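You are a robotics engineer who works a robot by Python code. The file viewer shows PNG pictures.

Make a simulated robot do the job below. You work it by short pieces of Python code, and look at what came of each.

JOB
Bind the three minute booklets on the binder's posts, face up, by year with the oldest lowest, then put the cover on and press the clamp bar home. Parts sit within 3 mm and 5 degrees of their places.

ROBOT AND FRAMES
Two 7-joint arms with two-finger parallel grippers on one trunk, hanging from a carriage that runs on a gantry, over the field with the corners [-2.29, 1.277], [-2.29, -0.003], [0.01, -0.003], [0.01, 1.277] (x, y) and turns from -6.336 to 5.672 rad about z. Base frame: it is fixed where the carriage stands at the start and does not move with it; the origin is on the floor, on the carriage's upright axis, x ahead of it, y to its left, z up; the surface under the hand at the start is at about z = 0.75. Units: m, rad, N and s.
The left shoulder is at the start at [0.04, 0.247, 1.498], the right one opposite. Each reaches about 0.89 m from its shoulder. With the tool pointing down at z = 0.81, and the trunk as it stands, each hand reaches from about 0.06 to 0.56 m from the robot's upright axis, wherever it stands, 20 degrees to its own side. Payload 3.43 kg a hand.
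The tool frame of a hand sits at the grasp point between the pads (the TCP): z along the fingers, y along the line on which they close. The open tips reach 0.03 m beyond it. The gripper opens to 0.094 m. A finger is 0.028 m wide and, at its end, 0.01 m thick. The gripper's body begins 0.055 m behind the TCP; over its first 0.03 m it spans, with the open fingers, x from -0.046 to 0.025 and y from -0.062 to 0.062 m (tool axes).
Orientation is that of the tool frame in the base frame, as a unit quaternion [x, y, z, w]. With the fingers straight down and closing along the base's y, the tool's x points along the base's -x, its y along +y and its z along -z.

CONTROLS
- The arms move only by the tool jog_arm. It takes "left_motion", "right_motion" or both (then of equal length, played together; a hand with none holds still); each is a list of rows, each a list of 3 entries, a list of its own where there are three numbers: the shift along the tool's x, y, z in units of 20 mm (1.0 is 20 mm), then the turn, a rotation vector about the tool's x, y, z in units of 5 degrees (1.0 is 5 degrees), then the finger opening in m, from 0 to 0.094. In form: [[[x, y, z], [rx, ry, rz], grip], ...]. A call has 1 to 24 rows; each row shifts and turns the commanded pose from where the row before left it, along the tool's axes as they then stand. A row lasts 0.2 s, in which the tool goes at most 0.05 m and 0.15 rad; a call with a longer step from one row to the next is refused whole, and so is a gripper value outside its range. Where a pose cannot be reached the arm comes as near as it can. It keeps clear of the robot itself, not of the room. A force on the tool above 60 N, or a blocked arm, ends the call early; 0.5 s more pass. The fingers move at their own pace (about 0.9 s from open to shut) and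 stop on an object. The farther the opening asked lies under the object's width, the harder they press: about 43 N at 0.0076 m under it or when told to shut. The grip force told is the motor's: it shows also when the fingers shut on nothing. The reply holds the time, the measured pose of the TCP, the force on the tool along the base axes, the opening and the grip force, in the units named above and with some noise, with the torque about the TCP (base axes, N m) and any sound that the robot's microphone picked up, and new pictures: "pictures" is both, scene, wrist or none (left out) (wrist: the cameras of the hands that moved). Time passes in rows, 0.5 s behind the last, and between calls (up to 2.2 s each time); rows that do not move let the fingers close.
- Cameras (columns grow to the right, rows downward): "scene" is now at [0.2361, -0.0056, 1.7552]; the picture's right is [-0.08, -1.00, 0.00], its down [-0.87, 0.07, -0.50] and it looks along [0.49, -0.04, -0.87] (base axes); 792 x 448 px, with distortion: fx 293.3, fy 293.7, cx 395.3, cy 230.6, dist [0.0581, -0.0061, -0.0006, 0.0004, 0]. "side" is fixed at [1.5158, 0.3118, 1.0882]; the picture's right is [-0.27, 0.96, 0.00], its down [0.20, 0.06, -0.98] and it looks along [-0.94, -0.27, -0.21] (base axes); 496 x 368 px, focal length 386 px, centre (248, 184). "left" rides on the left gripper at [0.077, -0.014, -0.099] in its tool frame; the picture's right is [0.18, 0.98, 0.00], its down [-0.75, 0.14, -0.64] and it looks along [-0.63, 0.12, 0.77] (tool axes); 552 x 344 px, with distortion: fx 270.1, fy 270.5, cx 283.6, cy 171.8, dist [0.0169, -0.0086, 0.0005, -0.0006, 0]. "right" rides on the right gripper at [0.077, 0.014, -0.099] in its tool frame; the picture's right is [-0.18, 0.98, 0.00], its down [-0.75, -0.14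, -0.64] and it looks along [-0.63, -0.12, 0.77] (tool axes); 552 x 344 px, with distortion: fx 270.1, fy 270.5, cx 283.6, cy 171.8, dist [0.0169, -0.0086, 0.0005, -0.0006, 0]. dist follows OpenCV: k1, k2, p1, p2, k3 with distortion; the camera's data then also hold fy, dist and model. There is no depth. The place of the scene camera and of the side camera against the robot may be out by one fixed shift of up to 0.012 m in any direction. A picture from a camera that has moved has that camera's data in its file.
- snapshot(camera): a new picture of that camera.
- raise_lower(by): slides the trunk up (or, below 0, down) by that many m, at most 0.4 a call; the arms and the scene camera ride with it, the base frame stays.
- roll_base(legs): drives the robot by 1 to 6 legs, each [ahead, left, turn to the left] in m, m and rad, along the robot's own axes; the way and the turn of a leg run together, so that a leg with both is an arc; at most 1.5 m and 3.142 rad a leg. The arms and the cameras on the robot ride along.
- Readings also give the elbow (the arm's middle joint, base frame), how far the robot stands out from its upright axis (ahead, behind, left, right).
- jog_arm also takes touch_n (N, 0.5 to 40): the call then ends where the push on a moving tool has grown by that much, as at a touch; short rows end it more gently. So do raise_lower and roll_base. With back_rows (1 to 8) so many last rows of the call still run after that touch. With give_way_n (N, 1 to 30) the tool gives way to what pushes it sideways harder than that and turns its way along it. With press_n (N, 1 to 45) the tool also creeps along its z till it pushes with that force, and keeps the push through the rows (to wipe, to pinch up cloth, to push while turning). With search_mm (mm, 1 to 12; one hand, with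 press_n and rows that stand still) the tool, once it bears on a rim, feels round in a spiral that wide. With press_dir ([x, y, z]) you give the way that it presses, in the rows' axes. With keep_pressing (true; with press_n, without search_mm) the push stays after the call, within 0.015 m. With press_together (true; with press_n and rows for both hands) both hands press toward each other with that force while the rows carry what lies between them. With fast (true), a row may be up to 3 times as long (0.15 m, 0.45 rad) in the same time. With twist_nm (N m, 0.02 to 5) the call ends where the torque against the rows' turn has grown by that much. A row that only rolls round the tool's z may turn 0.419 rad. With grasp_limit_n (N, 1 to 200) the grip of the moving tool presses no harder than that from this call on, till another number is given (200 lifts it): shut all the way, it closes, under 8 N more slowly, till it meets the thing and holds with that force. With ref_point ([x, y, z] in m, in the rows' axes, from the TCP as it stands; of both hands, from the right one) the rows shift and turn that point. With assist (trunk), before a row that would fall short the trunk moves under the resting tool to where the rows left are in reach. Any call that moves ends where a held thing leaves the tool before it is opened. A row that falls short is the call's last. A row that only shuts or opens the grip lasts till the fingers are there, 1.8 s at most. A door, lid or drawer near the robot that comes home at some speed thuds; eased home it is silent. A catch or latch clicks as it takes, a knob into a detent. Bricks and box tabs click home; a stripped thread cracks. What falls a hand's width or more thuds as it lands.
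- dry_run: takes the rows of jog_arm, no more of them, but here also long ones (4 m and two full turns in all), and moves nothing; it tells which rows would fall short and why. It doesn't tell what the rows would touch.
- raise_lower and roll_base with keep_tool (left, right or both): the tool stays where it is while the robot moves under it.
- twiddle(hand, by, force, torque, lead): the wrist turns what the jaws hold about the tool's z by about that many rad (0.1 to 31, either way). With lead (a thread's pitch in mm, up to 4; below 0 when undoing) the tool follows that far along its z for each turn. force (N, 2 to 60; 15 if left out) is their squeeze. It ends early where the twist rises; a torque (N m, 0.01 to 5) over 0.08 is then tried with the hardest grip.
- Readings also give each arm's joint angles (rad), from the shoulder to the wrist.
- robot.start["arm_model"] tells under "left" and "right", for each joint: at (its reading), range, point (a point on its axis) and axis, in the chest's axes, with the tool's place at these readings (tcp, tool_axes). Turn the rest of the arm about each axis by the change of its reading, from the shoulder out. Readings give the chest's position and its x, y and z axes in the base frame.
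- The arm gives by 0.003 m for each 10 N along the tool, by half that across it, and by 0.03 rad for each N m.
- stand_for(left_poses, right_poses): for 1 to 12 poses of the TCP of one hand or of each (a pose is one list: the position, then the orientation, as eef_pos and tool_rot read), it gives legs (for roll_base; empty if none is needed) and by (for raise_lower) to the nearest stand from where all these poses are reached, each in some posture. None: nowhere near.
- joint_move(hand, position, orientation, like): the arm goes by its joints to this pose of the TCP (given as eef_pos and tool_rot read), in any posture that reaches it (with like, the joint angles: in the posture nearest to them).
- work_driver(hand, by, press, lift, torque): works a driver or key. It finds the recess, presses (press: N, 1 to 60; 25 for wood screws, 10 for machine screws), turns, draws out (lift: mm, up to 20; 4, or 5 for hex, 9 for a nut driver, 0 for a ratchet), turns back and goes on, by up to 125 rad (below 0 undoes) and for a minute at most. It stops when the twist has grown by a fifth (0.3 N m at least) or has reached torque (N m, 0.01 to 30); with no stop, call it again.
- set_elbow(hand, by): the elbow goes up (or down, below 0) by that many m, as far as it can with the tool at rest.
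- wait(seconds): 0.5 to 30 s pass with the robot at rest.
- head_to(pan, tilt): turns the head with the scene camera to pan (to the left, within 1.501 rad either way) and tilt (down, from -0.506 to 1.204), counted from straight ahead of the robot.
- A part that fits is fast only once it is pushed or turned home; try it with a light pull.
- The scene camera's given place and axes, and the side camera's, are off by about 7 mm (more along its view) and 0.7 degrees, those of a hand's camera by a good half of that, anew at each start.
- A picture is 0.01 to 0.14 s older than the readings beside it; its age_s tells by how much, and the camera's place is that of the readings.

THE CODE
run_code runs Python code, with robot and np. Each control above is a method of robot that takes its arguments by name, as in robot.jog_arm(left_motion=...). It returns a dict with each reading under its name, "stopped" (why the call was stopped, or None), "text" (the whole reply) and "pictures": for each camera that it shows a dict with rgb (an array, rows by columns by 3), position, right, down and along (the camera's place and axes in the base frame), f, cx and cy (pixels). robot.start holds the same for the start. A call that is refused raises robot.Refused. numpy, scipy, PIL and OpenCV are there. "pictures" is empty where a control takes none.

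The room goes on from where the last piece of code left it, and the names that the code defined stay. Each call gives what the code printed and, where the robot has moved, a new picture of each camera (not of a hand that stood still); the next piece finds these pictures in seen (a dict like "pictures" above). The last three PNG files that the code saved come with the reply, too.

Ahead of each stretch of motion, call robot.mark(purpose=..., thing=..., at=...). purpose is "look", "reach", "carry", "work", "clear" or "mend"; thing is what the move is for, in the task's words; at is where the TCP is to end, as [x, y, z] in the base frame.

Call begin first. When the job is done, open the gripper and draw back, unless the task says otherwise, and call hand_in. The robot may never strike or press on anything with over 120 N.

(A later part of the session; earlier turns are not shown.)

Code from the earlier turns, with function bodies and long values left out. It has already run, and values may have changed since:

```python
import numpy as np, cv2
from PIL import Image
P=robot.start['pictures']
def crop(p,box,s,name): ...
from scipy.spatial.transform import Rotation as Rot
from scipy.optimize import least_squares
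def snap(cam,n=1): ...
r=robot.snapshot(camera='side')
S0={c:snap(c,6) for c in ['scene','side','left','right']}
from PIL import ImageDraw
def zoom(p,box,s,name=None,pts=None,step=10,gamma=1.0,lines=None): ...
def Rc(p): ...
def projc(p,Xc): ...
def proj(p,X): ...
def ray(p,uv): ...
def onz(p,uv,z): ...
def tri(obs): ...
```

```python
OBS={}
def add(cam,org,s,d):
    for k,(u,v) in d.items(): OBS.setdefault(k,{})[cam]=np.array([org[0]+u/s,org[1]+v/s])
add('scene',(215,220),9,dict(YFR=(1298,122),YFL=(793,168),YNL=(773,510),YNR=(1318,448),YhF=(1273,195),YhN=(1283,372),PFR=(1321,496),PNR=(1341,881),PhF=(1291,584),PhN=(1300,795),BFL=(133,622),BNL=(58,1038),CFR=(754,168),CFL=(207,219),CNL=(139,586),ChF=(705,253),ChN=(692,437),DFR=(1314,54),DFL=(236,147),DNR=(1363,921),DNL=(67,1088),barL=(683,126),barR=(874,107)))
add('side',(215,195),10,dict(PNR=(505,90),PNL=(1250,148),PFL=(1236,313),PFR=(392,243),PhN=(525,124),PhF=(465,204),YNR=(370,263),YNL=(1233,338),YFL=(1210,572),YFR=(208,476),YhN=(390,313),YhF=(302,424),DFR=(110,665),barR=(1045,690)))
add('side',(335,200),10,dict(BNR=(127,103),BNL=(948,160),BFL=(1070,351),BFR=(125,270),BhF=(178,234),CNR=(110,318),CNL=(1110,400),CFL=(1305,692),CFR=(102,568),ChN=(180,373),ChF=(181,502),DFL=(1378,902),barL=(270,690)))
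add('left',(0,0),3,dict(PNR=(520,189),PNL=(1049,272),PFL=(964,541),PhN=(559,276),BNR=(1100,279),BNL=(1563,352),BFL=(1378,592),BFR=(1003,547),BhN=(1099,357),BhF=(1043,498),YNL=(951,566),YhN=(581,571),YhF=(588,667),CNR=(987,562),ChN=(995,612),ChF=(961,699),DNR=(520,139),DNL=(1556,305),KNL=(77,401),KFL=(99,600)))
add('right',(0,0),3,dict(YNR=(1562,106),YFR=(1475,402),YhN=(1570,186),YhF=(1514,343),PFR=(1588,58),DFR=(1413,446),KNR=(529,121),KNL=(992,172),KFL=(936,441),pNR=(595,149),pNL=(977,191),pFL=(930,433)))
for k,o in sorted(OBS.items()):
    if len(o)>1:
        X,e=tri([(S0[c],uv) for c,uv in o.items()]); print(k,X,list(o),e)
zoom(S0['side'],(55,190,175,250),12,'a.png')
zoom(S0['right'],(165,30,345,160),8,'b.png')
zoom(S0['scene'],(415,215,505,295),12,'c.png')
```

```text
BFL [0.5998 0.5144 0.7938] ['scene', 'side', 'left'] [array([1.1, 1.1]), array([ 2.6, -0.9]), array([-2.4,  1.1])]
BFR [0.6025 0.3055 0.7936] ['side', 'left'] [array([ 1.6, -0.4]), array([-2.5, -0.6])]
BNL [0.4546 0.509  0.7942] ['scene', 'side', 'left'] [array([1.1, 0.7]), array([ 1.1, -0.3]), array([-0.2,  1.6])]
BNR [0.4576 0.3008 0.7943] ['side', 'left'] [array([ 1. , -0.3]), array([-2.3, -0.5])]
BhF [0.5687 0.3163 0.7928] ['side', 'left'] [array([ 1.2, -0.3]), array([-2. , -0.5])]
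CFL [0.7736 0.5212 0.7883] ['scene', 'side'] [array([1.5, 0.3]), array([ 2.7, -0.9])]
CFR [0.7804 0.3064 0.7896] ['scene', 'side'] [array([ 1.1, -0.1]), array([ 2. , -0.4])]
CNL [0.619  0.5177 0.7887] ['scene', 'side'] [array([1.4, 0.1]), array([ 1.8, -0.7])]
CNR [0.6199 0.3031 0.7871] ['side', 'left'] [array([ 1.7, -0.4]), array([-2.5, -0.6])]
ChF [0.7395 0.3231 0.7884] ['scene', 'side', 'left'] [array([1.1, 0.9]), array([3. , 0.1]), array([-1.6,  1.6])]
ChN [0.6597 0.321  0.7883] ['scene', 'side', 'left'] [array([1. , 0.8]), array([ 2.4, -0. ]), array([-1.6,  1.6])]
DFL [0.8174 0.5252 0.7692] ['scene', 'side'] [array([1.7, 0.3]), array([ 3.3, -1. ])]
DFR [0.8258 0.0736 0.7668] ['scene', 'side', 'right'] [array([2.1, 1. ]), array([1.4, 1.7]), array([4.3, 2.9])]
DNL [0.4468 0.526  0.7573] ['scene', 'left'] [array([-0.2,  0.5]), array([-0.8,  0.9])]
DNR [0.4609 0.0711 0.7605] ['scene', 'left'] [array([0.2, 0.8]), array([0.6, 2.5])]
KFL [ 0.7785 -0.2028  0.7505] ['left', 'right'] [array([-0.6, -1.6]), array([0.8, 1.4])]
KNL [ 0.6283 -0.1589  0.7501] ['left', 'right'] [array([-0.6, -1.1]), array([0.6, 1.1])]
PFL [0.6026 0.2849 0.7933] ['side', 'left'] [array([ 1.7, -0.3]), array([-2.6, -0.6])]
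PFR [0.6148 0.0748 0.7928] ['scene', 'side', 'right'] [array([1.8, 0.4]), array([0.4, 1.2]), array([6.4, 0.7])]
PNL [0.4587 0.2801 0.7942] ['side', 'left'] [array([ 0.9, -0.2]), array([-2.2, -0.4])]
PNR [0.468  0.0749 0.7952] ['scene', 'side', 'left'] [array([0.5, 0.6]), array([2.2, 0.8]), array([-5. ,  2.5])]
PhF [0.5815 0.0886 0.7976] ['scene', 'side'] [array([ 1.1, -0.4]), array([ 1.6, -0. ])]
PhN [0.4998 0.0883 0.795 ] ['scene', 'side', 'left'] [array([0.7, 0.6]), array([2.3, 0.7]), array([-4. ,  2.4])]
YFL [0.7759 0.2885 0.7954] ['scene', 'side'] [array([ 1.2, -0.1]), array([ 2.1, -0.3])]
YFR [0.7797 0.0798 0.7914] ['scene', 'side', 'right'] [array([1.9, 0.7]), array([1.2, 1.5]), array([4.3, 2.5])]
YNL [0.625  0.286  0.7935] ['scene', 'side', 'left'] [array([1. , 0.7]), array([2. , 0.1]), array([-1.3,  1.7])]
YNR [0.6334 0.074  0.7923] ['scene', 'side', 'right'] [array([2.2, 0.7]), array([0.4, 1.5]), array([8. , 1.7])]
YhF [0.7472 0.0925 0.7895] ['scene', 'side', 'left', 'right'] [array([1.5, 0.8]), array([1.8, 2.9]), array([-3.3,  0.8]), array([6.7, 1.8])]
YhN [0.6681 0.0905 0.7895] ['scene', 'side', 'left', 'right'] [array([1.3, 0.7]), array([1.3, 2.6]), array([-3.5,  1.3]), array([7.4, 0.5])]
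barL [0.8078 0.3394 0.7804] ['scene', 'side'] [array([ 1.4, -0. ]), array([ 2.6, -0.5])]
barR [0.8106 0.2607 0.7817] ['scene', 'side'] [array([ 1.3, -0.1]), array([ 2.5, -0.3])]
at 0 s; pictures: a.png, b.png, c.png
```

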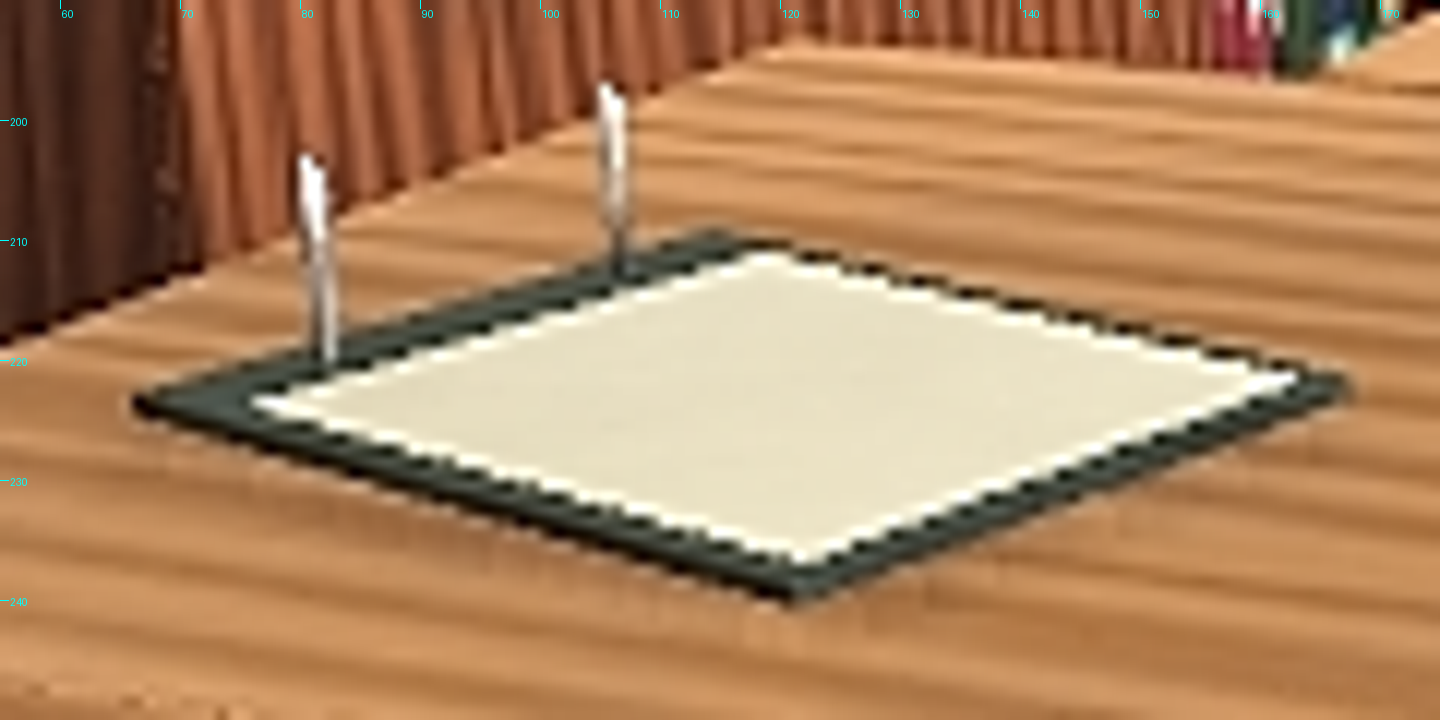

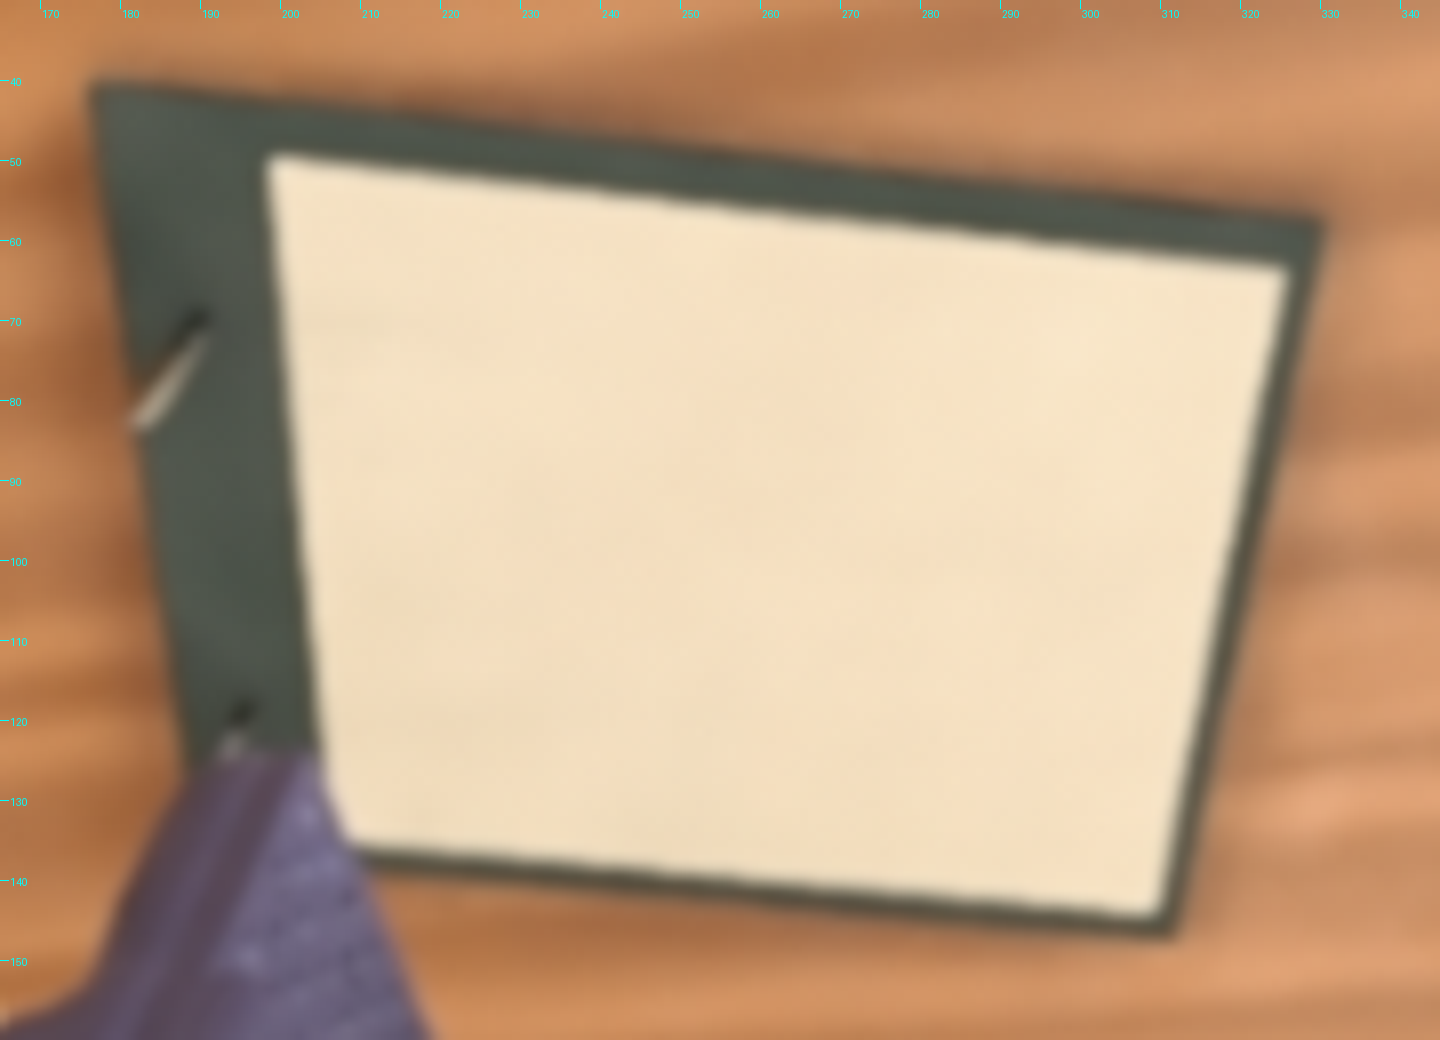

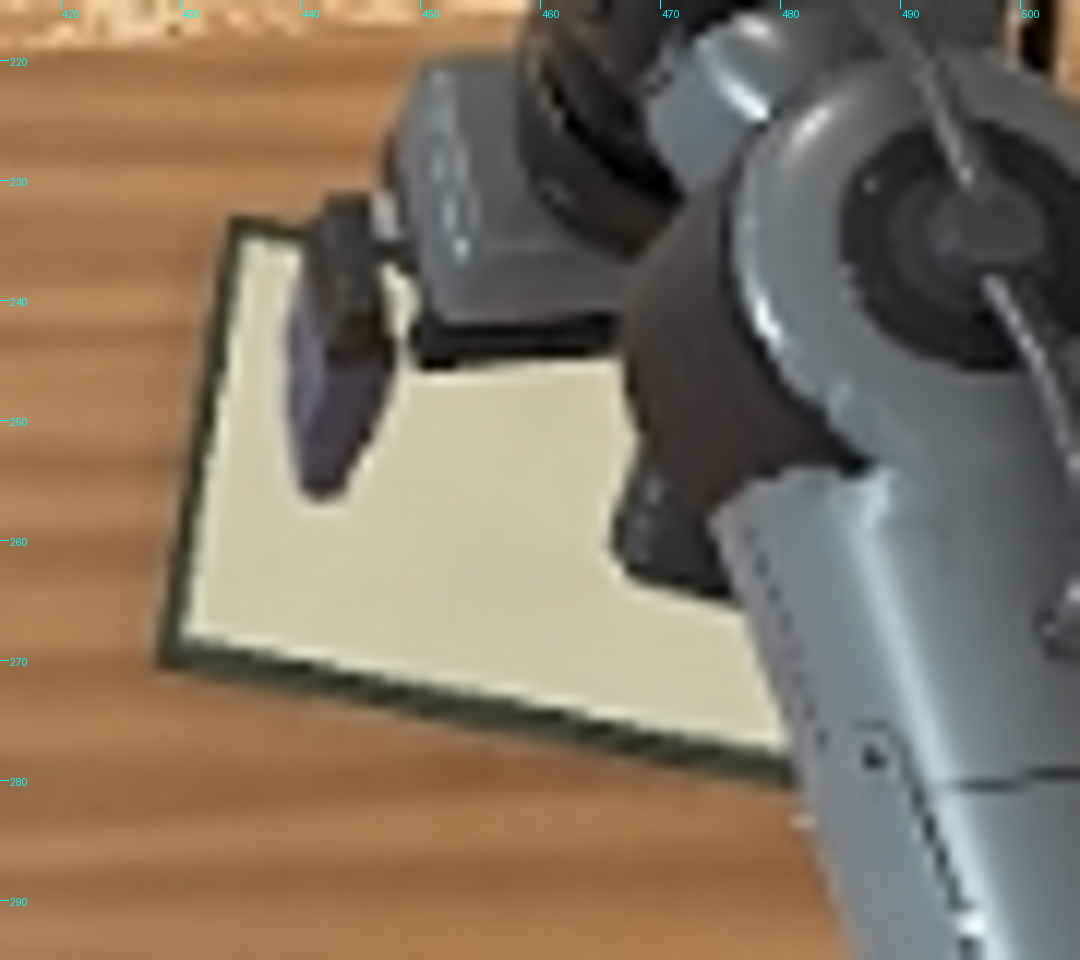

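```python
add('side',(55,190),12,dict(pNR=(768,250),pNL=(1305,376),pFL=(808,564),pFR=(245,402),KFL=(797,584),KFR=(130,398),KNR=(720,228),KNL=(1355,376),postFt=(308,152),postNt=(607,82),postFb=(328,362),postNb=(622,268),TNR=(790,42)))
add('right',(165,30),8,dict(pNR=(266,154),pNL=(1289,268),pFL=(1158,917),KFL=(1177,940),KNL=(1327,226),KNR=(87,88),postNt=(135,432),postNb=(198,318),postFb=(243,710)))
add('scene',(415,215),12,dict(pFL=(243,235),pNL=(181,636),KFL=(228,213),KNL=(156,658)))
add('left',(0,0),3,dict(pNL=(57,413),pFL=(83,594)))
cams=['scene','side','left','right']
def adj(p,d):
    q=dict(p); R=Rot.from_rotvec(d[3:]).as_matrix()@Rc(p)
    q['position']=p['position']+d[:3]; q['right'],q['down'],q['along']=R.T; return q
keys=[k for k,o in sorted(OBS.items()) if len(o)>1]
X0=np.array([tri([(S0[c],uv) for c,uv in OBS[k].items()])[0] for k in keys])
def res(x):
    D=x[:24].reshape(4,6); X=dict(zip(keys,x[24:].reshape(-1,3)))
    C={c:adj(S0[c],D[i]) for i,c in enumerate(cams)}
    r=[]
    for k in keys:
        for c,uv in OBS[k].items(): r+=list((proj(C[c],X[k])-uv)/0.4)
    for i,c in enumerate(cams):
        sp,sr=(0.006,0.008) if i<2 else (0.0025,0.005)
        r+=list(D[i,:3]/sp)+list(D[i,3:]/sr)
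    for g in 'YPBCDp':
        ks=[k for k in keys if k[0]==g and len(k)==3]; z=np.array([X[k][2] for k in ks]); r+=list((z-z.mean())/0.0003)
    return np.array(r)
sol=least_squares(res,np.r_[np.zeros(24),X0.ravel()],loss='soft_l1')
D0=sol.x[:24].reshape(4,6); XW=dict(zip(keys,sol.x[24:].reshape(-1,3)))
C0={c:adj(S0[c],D0[i]) for i,c in enumerate(cams)}
print(D0, np.std(sol.fun))
for k in keys: print(k,XW[k],np.round([np.linalg.norm(proj(C0[c],XW[k])-uv) for c,uv in OBS[k].items()],1))
n=np.linalg.norm
for g in 'YPBCD': print(g,n(XW[g+'NR']-XW[g+'NL']),n(XW[g+'FR']-XW[g+'FL']),n(XW[g+'NR']-XW[g+'FR']),n(XW[g+'NL']-XW[g+'FL']))
```

```text
[[ 0.0004 -0.0035 -0.0072  0.0002  0.004  -0.0021]
 [ 0.0014  0.0042 -0.0061  0.0084 -0.0039  0.0014]
 [ 0.0016  0.0004 -0.0007 -0.0103  0.0073 -0.0042]
 [-0.0022 -0.0005  0.0048  0.0013 -0.      0.0044]] 0.5291432142193503
BFL [0.6012 0.516  0.7833] [0.4 0.7 0.9]
BFR [0.6081 0.308  0.7833] [0.4 0.2]
BNL [0.4555 0.5109 0.7833] [0.1 0.6 0.2]
BNR [0.4606 0.3036 0.7833] [0.1 0. ]
BhF [0.5734 0.3185 0.7832] [0.3 0.1]
CFL [0.7737 0.5232 0.7777] [0.1 0. ]
CFR [0.7792 0.308  0.7777] [0.3 0.1]
CNL [0.6186 0.52   0.7778] [0.2 0.1]
CNR [0.625  0.3052 0.7777] [0.4 0.1]
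ChF [0.7409 0.3228 0.7778] [0.2 0.2 0.1]
ChN [0.6612 0.321  0.7778] [0.1 0.1 0.1]
DFL [0.8172 0.5271 0.7582] [0.2 0.1]
DFR [0.8263 0.076  0.7582] [0.3 0.1 0.1]
DNL [0.4442 0.5169 0.7582] [0.3 0.1]
DNR [0.4575 0.0664 0.7582] [0.5 0.1]
KFL [ 0.7732 -0.2024  0.7566] [0.3 0.1 0.4 0.3]
KNL [ 0.6247 -0.1588  0.7559] [0.5 0.3 0.8 0.2]
KNR [ 0.564  -0.3648  0.7582] [0.2 0.5]
PFL [0.6079 0.287  0.7834] [0.3 0.1]
PFR [0.614  0.0785 0.7835] [0.5 0.3 0.2]
PNL [0.4615 0.2823 0.7834] [0.3 0.1]
PNR [0.4675 0.0733 0.7835] [0.1 0.2 0.1]
PhF [0.5791 0.0887 0.7835] [0.1 0.1]
PhN [0.4999 0.0865 0.7835] [0.3 0.1 0.1]
YFL [0.7744 0.2898 0.783 ] [0.2 0.2]
YFR [0.7806 0.083  0.783 ] [0.3 0.4 0.3]
YNL [0.6266 0.2858 0.783 ] [0.2 0.4 0.3]
YNR [0.632  0.0758 0.7829] [0.6 0.5 0.4]
YhF [0.747  0.0927 0.783 ] [0.3 0.3 0.2 0.2]
YhN [0.6677 0.0909 0.783 ] [0.2 0.4 0.2 0.1]
barL [0.8068 0.3407 0.7685] [0.1 0. ]
barR [0.8091 0.2615 0.7693] [0.1 0.1]
pFL [ 0.7648 -0.2058  0.7592] [0.2 0.4 0.1 0.3]
pNL [ 0.6301 -0.1671  0.7593] [0.4 0.3 0.1 0.2]
pNR [ 0.5793 -0.3389  0.7592] [0.1 0.2]
postFb [ 0.6807 -0.385   0.7574] [0.1 0.1]
postNb [ 0.6037 -0.3619  0.7589] [0.3 0.1]
postNt [ 0.6062 -0.3609  0.8057] [0.1 0.1]
Y 0.21002760415858257 0.20682716131512666 0.14869629305488696 0.14784499178104332
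P 0.20904016394805613 0.2085952623086989 0.14654027601634942 0.14651955649273574
B 0.20735419435775454 0.20811263461005977 0.14759708473641964 0.1458634359509331
C 0.2148731879992874 0.2152912024846348 0.1542082409645409 0.15509705301811166
D 0.45068509354964276 0.4511512847328766 0.36895384820115684 0.3731407263056077
at 0 s; pictures: none, as the robot has not moved
```

```python
st=robot.start
def T(r,h): return np.array(r[h+'_eef_pos']),Rot.from_quat(r[h+'_tool_rot']).as_matrix()
pL,RL=T(st,'left')
def intool(p,uv,pos,R,axis,val):
    o=R.T@(p['position']-pos); d=R.T@ray(p,uv); return o+d*(val-o[axis])/d[axis]
for nm,uv in dict(r1=(320,645),r2=(1410,772),r3=(165,880),r4=(1535,997),c1=(232,588),c2=(160,675),c3=(92,800)).items():
    print(nm,intool(S0['left'],np.array(uv)/3,pL,RL,0,0.025),intool(S0['left'],np.array(uv)/3,pL,RL,2,-0.055))
for nm,uv in dict(tipin=(587,297),tipout=(525,295),s1=(485,362),s2=(430,372),base=(255,585),tipin2=(1133,392),tipout2=(1178,398),s12=(1222,485),s22=(1255,495)).items():
    print(nm,intool(S0['left'],np.array(uv)/3,pL,RL,0,0.014))
for nm,uv in dict(FL=(236,231.3),NL=(206,369),N2=(497,343),F2=(455,217),T2a=(296,362),T2b=(487,346)).items(): print(nm,onz(C0['scene'],uv,0.753))
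for nm,uv in dict(FR=(4,238.5),NR=(120.8,193.5),NL=(439,219),FL=(493,303)).items(): print(nm,onz(C0['side'],uv,0.753))
zoom(S0['side'],(120,0,380,150),6,'a.png')
zoom(S0['side'],(280,30,370,150),10,'b.png',gamma=0.6)
zoom(S0['scene'],(180,170,620,448),3,'c.png',step=20)
```

```text
r1 [ 0.025  -0.0429 -0.0598] [ 0.0188 -0.0464 -0.055 ]
r2 [ 0.025   0.0471 -0.0601] [ 0.0183  0.0547 -0.055 ]
r3 [ 0.025  -0.043  -0.0774] [-0.0272 -0.0727 -0.055 ]
r4 [ 0.025   0.0463 -0.078 ] [-0.0302  0.108  -0.055 ]
c1 [ 0.025  -0.0513 -0.0553] [ 0.0246 -0.0516 -0.055 ]
c2 [ 0.025  -0.0513 -0.0638] [ 0.0122 -0.0606 -0.055 ]
c3 [ 0.025  -0.0496 -0.0731] [-0.0103 -0.0742 -0.055 ]
tipin [ 0.014  -0.0434  0.0222]
tipout [ 0.014  -0.0522  0.0194]
s1 [ 0.014  -0.0514 -0.0012]
s2 [ 0.014  -0.0569 -0.0057]
base [ 0.014  -0.0577 -0.0453]
tipin2 [0.014  0.0495 0.0213]
tipout2 [0.014  0.058  0.0219]
s12 [ 0.014   0.0567 -0.0032]
s22 [ 0.014   0.0616 -0.0045]
FL [0.8446 0.5538 0.753 ]
NL [0.3689 0.5503 0.753 ]
N2 [ 0.3647 -0.3427  0.753 ]
F2 [ 0.8409 -0.2978  0.753 ]
T2a [0.3614 0.2866 0.753 ]
T2b [ 0.3582 -0.3092  0.753 ]
FR [ 0.8423 -0.4754  0.753 ]
NR [ 0.3761 -0.4692  0.753 ]
NL [0.3675 0.5528 0.753 ]
FL [0.8455 0.5507 0.753 ]
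at 0 s; pictures: a.png, b.png, c.png
```

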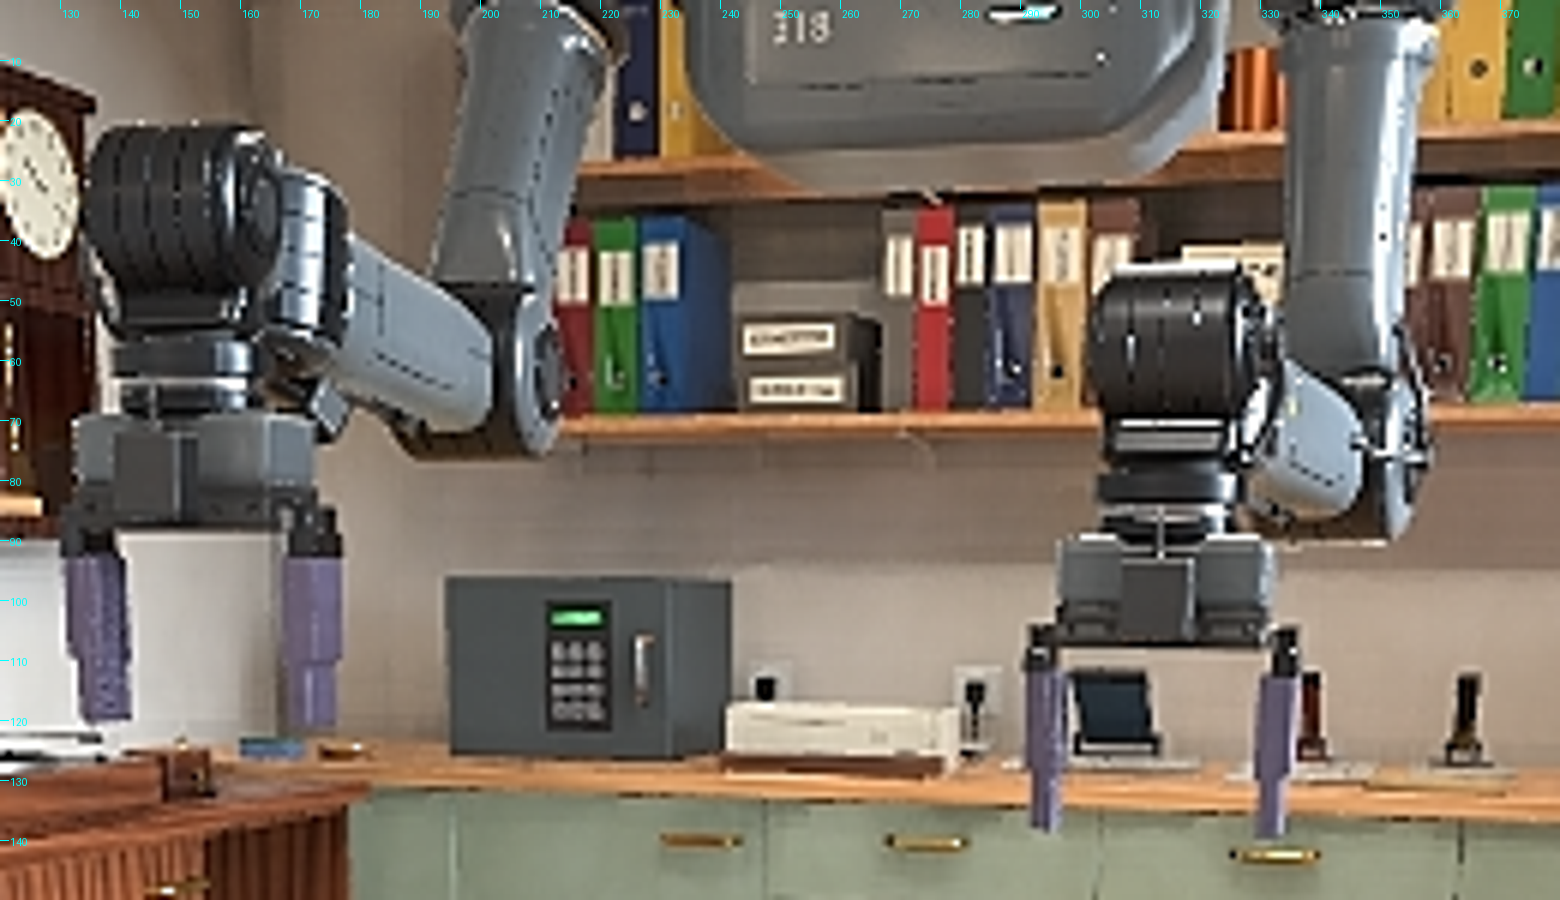

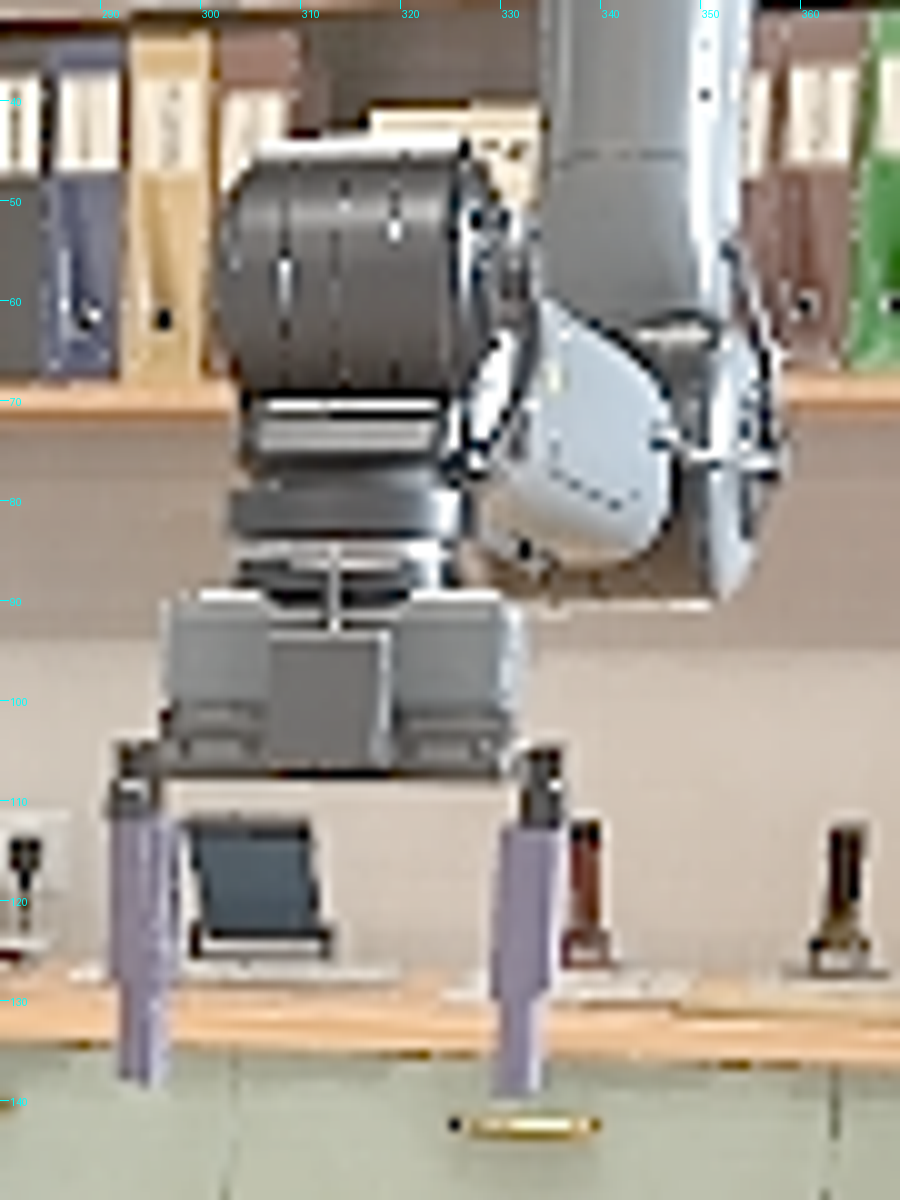

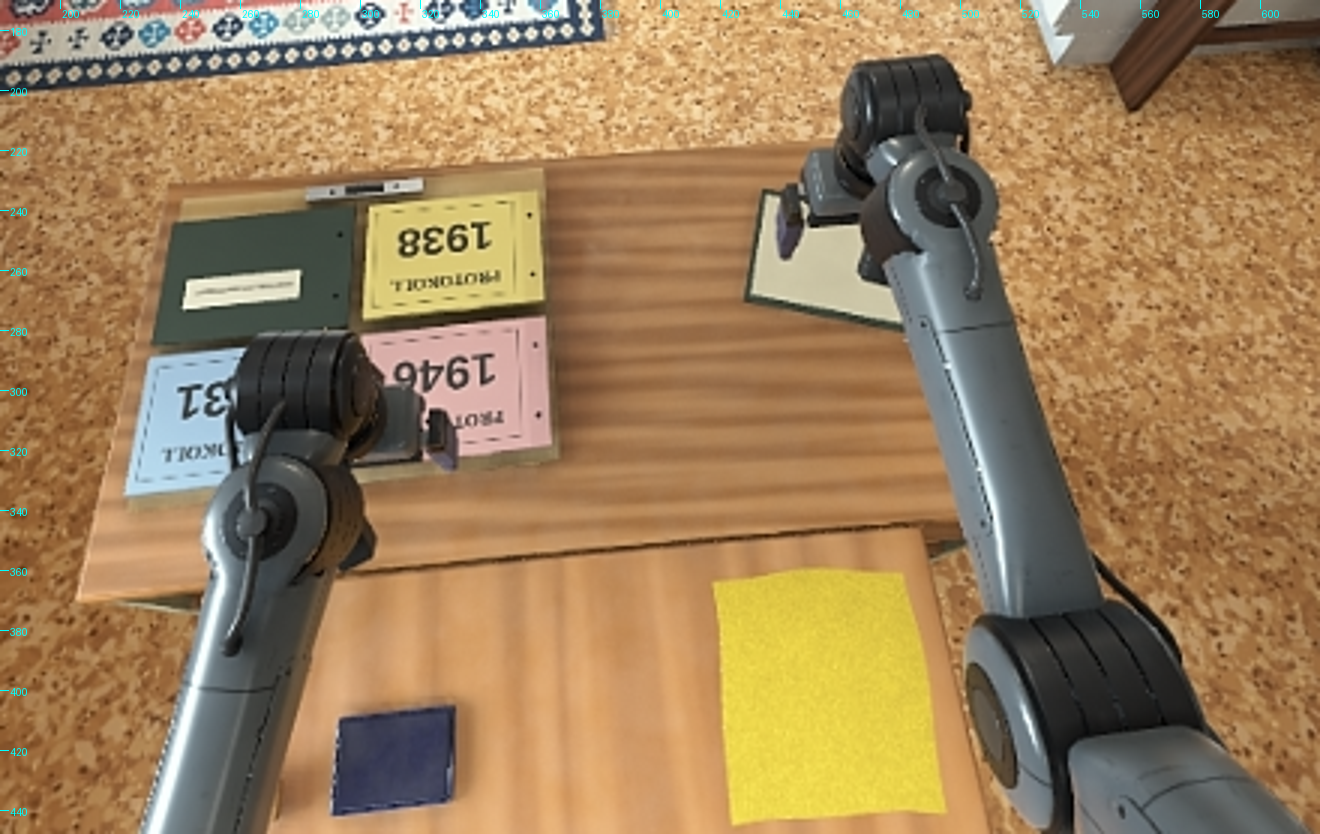

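```python
for i in range(4):
    p=robot.snapshot(camera='right')['pictures']['right']; print(p['position'],p['along'],p['age_s'])
AM=st['arm_model']
def rv(a,t): return Rot.from_rotvec(np.array(a)/np.linalg.norm(a)*t).as_matrix()
def Rz(t): return rv([0,0,1],t)
def fk(h,q):
    m=AM[h]; R=np.eye(3); t=np.zeros(3); pts=[];ax=[]
    for i in range(7):
        p=np.array(m['point'][i]); a=np.array(m['axis'][i]); a=a/np.linalg.norm(a)
        pts.append(R@p+t); ax.append(R@a)
        th=q[i]-m['at'][i]; K=np.array([[0,-a[2],a[1]],[a[2],0,-a[0]],[-a[1],a[0],0]])
        Ri=np.eye(3)+np.sin(th)*K+(1-np.cos(th))*K@K
        t=t+R@(p-Ri@p); R=R@Ri
    return R@np.array(m['tcp'])+t, R@np.array(m['tool_axes']).T, np.array(pts), np.array(ax)
def ik(h,base,pos,R,q0,it=120,center=0.3):
    # base=(x,y,z,heading)
    B=Rz(base[3]); p=B.T@(np.array(pos)-np.array(base[:3])); Rt=B.T@R
    lo,hi=np.array(AM[h]['range']).T; q=np.array(q0,float)
    for k in range(it):
        t,Rq,pts,ax=fk(h,q)
        e=np.r_[p-t,0.3*Rot.from_matrix(Rt@Rq.T).as_rotvec()]
        J=np.vstack([np.cross(ax,t-pts).T,0.3*ax.T])
        Ji=J.T@np.linalg.inv(J@J.T+2e-4*np.eye(6))
        s=(q-(lo+hi)/2)/((hi-lo)/2)
        dq=Ji@e+(center*(np.eye(7)-np.linalg.pinv(J)@J)@(-s**5) if k<it-10 else 0)
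        dq*=min(1,0.25/(np.abs(dq).max()+1e-9)); q=np.clip(q+dq,lo+.02,hi-.02)
    t,Rq,pts,ax=fk(h,q)
    return q,np.linalg.norm(e),np.minimum(q-lo,hi-q).min(),pts@B.T+np.array(base[:3])
def Redge(h,yaw,tilt):
    # yaw: direction of post/hole line; left points to -u, right to +u; tilt down from level (deg)
    R0=np.diag([-1.,1,-1]); s=-1 if h=='left' else 1
    return Rz(np.radians(yaw))@rv([1,0,0],s*np.radians(90-tilt))@R0
qL=np.array(st['left_joint angles']); qR=np.array(st['right_joint angles'])
tests={'Lplace':('left',[0.695,-0.196,0.81],Redge('left',-16.6,2)),'Rplace':('right',[0.641,-0.378,0.81],Redge('right',-16.6,3)),'RpickY':('right',[0.707,0.08,0.79],Redge('right',1.7,8))}
for nm,(h,p,R) in tests.items():
    for z in (1.15,1.22):
        for hd in ((-30,-45,-60,-75,-90) if h=='left' else (0,15,30,45,60)):
            q,e,mg,pts=ik(h,(0.005,0,z,np.radians(hd)),p,R,qL if h=='left' else qR)
            print(nm,z,hd,np.round(q,2),round(e,4),round(mg,2),np.round(pts[3],2))
```

```text
[ 0.4935 -0.2035  1.1507] [ 0.6309 -0.1172 -0.767 ] 0.021
[ 0.4935 -0.2035  1.1507] [ 0.6309 -0.1172 -0.767 ] 0.021
[ 0.4935 -0.2035  1.1507] [ 0.6309 -0.1172 -0.767 ] 0.021
[ 0.4935 -0.2035  1.1507] [ 0.6309 -0.1172 -0.767 ] 0.021
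Lplace 1.15 -30 [ 1.08  0.07  1.65  0.18 -0.   -1.59 -0.49] 0.0024 0.14 [0.45 0.09 0.99]
Lplace 1.15 -45 [ 1.04  0.02  1.52  0.8   0.65 -1.99 -1.06] 0.0097 0.02 [ 0.44 -0.03  0.98]
Lplace 1.15 -60 [ 1.01  0.12  1.81  1.16  0.23 -1.99 -0.74] 0.0786 0.02 [ 0.44 -0.12  0.97]
Lplace 1.15 -75 [ 0.91  0.36  2.    1.28  0.2  -1.99 -0.75] 0.139 0.02 [ 0.46 -0.16  0.95]
Lplace 1.15 -90 [ 0.67  0.62  2.24  1.27  0.25 -1.99 -0.81] 0.1854 0.02 [ 0.47 -0.19  0.93]
Lplace 1.22 -30 [ 1.01 -0.02  1.67  0.35 -0.   -1.65 -0.57] 0.0348 0.31 [0.42 0.07 1.04]
Lplace 1.22 -45 [ 0.97  0.24  1.75  0.34  0.43 -1.73 -1.  ] 0.0 0.28 [0.47 0.04 1.03]
Lplace 1.22 -60 [ 0.87  0.26  1.73  0.78  0.62 -1.99 -1.16] 0.0307 0.02 [ 0.46 -0.06  1.01]
Lplace 1.22 -75 [ 0.76  0.41  2.01  1.    0.38 -1.99 -0.99] 0.0886 0.02 [ 0.46 -0.12  0.99]
Lplace 1.22 -90 [ 0.48  0.62  2.26  0.97  0.47 -1.99 -1.09] 0.1333 0.02 [ 0.47 -0.14  0.98]
Rplace 1.15 0 [ 1.04  0.35  1.67  0.21 -0.   -1.85 -0.51] 0.0043 0.16 [ 0.31 -0.39  0.99]
Rplace 1.15 15 [ 0.98  0.7   1.47  0.05  0.97 -1.99 -1.46] 0.0067 0.02 [ 0.36 -0.41  1.02]
Rplace 1.15 30 [ 0.78  0.54  1.87  0.93  0.28 -1.99 -0.82] 0.1463 0.02 [ 0.42 -0.27  0.95]
Rplace 1.15 45 [ 0.42  0.76  2.13  0.88  0.42 -1.99 -0.99] 0.1918 0.02 [ 0.44 -0.27  0.94]
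Rplace 1.15 60 [-0.56  0.99  2.55  0.12  0.76 -1.99 -1.51] 0.2224 0.02 [ 0.43 -0.33  1.02]
Rplace 1.22 0 [ 0.96  0.28  1.69  0.3  -0.   -1.86 -0.59] 0.0372 0.15 [ 0.3  -0.37  1.03]
Rplace 1.22 15 [ 0.8   0.59  1.91  0.19 -0.   -1.88 -0.64] 0.0039 0.12 [ 0.34 -0.39  1.03]
Rplace 1.22 30 [ 0.56  0.86  1.97  0.1   0.63 -1.99 -1.27] 0.0034 0.02 [ 0.38 -0.38  1.05]
Rplace 1.22 45 [ 0.02  0.99  2.53  0.05  0.57 -1.99 -1.27] 0.0293 0.02 [ 0.4  -0.37  1.05]
Rplace 1.22 60 [-0.43  0.89  2.55  0.2   0.08 -1.99 -0.88] 0.2294 0.02 [ 0.42 -0.32  1.05]
RpickY 1.15 0 [ 1.09 -0.34  1.43  0.3   0.   -1.46 -0.44] 0.0518 0.06 [ 0.34 -0.16  1.  ]
RpickY 1.15 15 [ 1.07 -0.1   1.56  0.31 -0.04 -1.51 -0.44] 0.0 0.27 [ 0.39 -0.15  0.99]
RpickY 1.15 30 [ 1.06 -0.04  1.43  0.71  0.98 -1.85 -1.34] 0.0 0.16 [ 0.43 -0.06  0.99]
RpickY 1.15 45 [ 1.   -0.04  1.72  1.22  0.31 -1.99 -0.79] 0.0276 0.02 [0.42 0.04 0.96]
RpickY 1.15 60 [ 0.95  0.18  1.92  1.38  0.21 -1.99 -0.75] 0.0867 0.02 [0.45 0.09 0.95]
RpickY 1.22 0 [ 1.02 -0.22  1.44  0.09 -0.   -1.33 -0.52] 0.0822 0.05 [ 0.34 -0.2   1.05]
RpickY 1.22 15 [ 0.99  0.03  1.58  0.05 -0.   -1.36 -0.56] 0.0321 0.02 [ 0.39 -0.19  1.03]
RpickY 1.22 30 [ 1.    0.11  1.71  0.39  0.59 -1.58 -1.14] 0.0 0.36 [ 0.44 -0.11  1.04]
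RpickY 1.22 45 [ 0.9   0.11  1.68  0.87  0.67 -1.93 -1.2 ] 0.0 0.07 [ 0.44 -0.01  1.01]
RpickY 1.22 60 [ 0.83  0.24  1.93  1.11  0.4  -1.99 -1.  ] 0.0415 0.02 [0.45 0.05 0.99]
at 0 s; pictures: none, as the robot has not moved
```

```python
zoom(S0['side'],(295,165,395,210),12,'a.png')
b=onz(C0['side'],(366,198.5),0.753); print('stamp base front',b)
d=ray(C0['side'],(366.5,176.5)); o=C0['side']['position']; print('top',o+d*(b[0]-0.012-o[0])/d[0])
print('pad',onz(C0['side'],(310,197.5),0.753),onz(C0['side'],(343,199.5),0.753),onz(C0['scene'],(311,423),0.765))
def Rh(h,head,tilt):
    s=-1 if h=='left' else 1
    return Redge(h,head-s*90,tilt)
tests={'LpickB':('left',[0.46,0.505,0.805],Rh('left',-52,7)),'LpreB':('left',[0.42,0.555,0.82],Rh('left',-52,7)),'Lmid':('left',[0.58,0.17,0.86],Rh('left',-60,0)),'Lplace':('left',[0.628,-0.168,0.80],Rh('left',-70,4)),'LpickC':('left',[0.622,0.515,0.80],Rh('left',-52,7)),
'Rplace':('right',[0.635,-0.38,0.80],Rh('right',38,4)),'RpickY':('right',[0.70,0.08,0.80],Rh('right',56,7)),'RpickP':('right',[0.535,0.075,0.80],Rh('right',56,7))}
for nm,(h,p,R) in tests.items():
    for z in (1.15,1.18,1.21):
        q,e,mg,pts=ik(h,(0.0,0,z,0),p,R,qL if h=='left' else qR)
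        print(nm,z,np.round(q,2),round(e,4),round(mg,2),np.round(pts[3],2))
```

```text
stamp base front [0.1897 0.3576 0.753 ]
top [0.1777 0.3542 0.8266]
pad [0.2331 0.1738 0.753 ] [0.2268 0.2831 0.753 ] [0.2033 0.2268 0.765 ]
LpickB 1.15 [ 0.93  0.13  1.77  1.27  0.13 -1.99 -0.69] 0.1347 0.02 [0.3  0.32 0.95]
LpickB 1.18 [ 0.89  0.15  1.77  1.17  0.17 -1.99 -0.76] 0.1123 0.02 [0.29 0.33 0.97]
LpickB 1.21 [ 0.84  0.18  1.77  1.05  0.23 -1.99 -0.85] 0.0883 0.02 [0.28 0.34 0.99]
LpreB 1.15 [ 0.9   0.27  1.77  1.22  0.12 -1.99 -0.68] 0.1678 0.02 [0.29 0.37 0.95]
LpreB 1.18 [ 0.85  0.29  1.78  1.12  0.16 -1.99 -0.75] 0.1438 0.02 [0.27 0.37 0.97]
LpreB 1.21 [ 0.8   0.31  1.78  1.    0.22 -1.99 -0.84] 0.1181 0.02 [0.26 0.38 0.99]
Lmid 1.15 [ 0.92 -0.38  1.33  1.63  0.77 -1.99 -1.01] 0.2201 0.02 [0.3  0.15 0.96]
Lmid 1.18 [ 0.95 -0.38  1.45  1.53  0.71 -1.99 -1.06] 0.1855 0.02 [0.31 0.15 0.99]
Lmid 1.21 [ 0.95 -0.38  1.5   1.39  0.73 -1.99 -1.15] 0.133 0.02 [0.31 0.15 1.02]
Lplace 1.15 [ 0.92 -0.38  1.09  1.42  1.45 -1.72 -1.75] 0.4928 0.02 [0.31 0.15 0.96]
Lplace 1.18 [ 0.98 -0.38  1.3   1.39  1.45 -1.65 -1.87] 0.5016 0.02 [0.32 0.15 1.01]
Lplace 1.21 [ 1.26 -0.38  2.43  0.69  0.89 -1.01 -1.83] 0.2177 0.02 [0.34 0.14 1.09]
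LpickC 1.15 [ 0.99  0.54  1.81  0.18 -0.   -1.66 -0.49] 0.0024 0.14 [0.26 0.45 0.99]
LpickC 1.18 [ 0.97  0.45  1.82  0.34 -0.   -1.72 -0.52] 0.0163 0.29 [0.28 0.42 1.01]
LpickC 1.21 [ 0.94  0.44  1.83  0.33 -0.   -1.7  -0.56] 0.0304 0.29 [0.27 0.42 1.03]
Rplace 1.15 [ 1.13 -0.09  1.75  1.09  0.84 -1.8  -1.25] 0.0 0.21 [ 0.35 -0.25  1.  ]
Rplace 1.18 [ 1.11 -0.01  1.83  0.94  0.9  -1.73 -1.38] 0.0 0.28 [ 0.34 -0.27  1.02]
Rplace 1.21 [ 1.09  0.07  1.94  0.79  0.88 -1.63 -1.44] 0.0 0.38 [ 0.33 -0.3   1.04]
RpickY 1.15 [ 1.32 -0.38  2.21  1.55 -0.74 -1.47 -0.1 ] 0.4832 0.02 [ 0.35 -0.14  1.05]
RpickY 1.18 [ 0.85 -0.29  0.82  0.25 -0.8  -0.47  0.55] 0.0 0.11 [ 0.3  -0.17  0.98]
RpickY 1.21 [ 0.91 -0.35  1.53  0.2  -0.4  -0.82 -0.22] 0.0 0.05 [ 0.3  -0.16  1.01]
RpickP 1.15 [ 0.47 -0.38  0.57  1.76  1.45 -1.9  -1.6 ] 0.3914 0.02 [ 0.21 -0.14  0.88]
RpickP 1.18 [ 0.5  -0.38  0.67  1.73  1.45 -1.89 -1.69] 0.4118 0.02 [ 0.21 -0.14  0.91]
RpickP 1.21 [ 0.53 -0.38  0.79  1.7   1.45 -1.88 -1.78] 0.4326 0.02 [ 0.22 -0.14  0.94]
at 0 s; pictures: a.png
```

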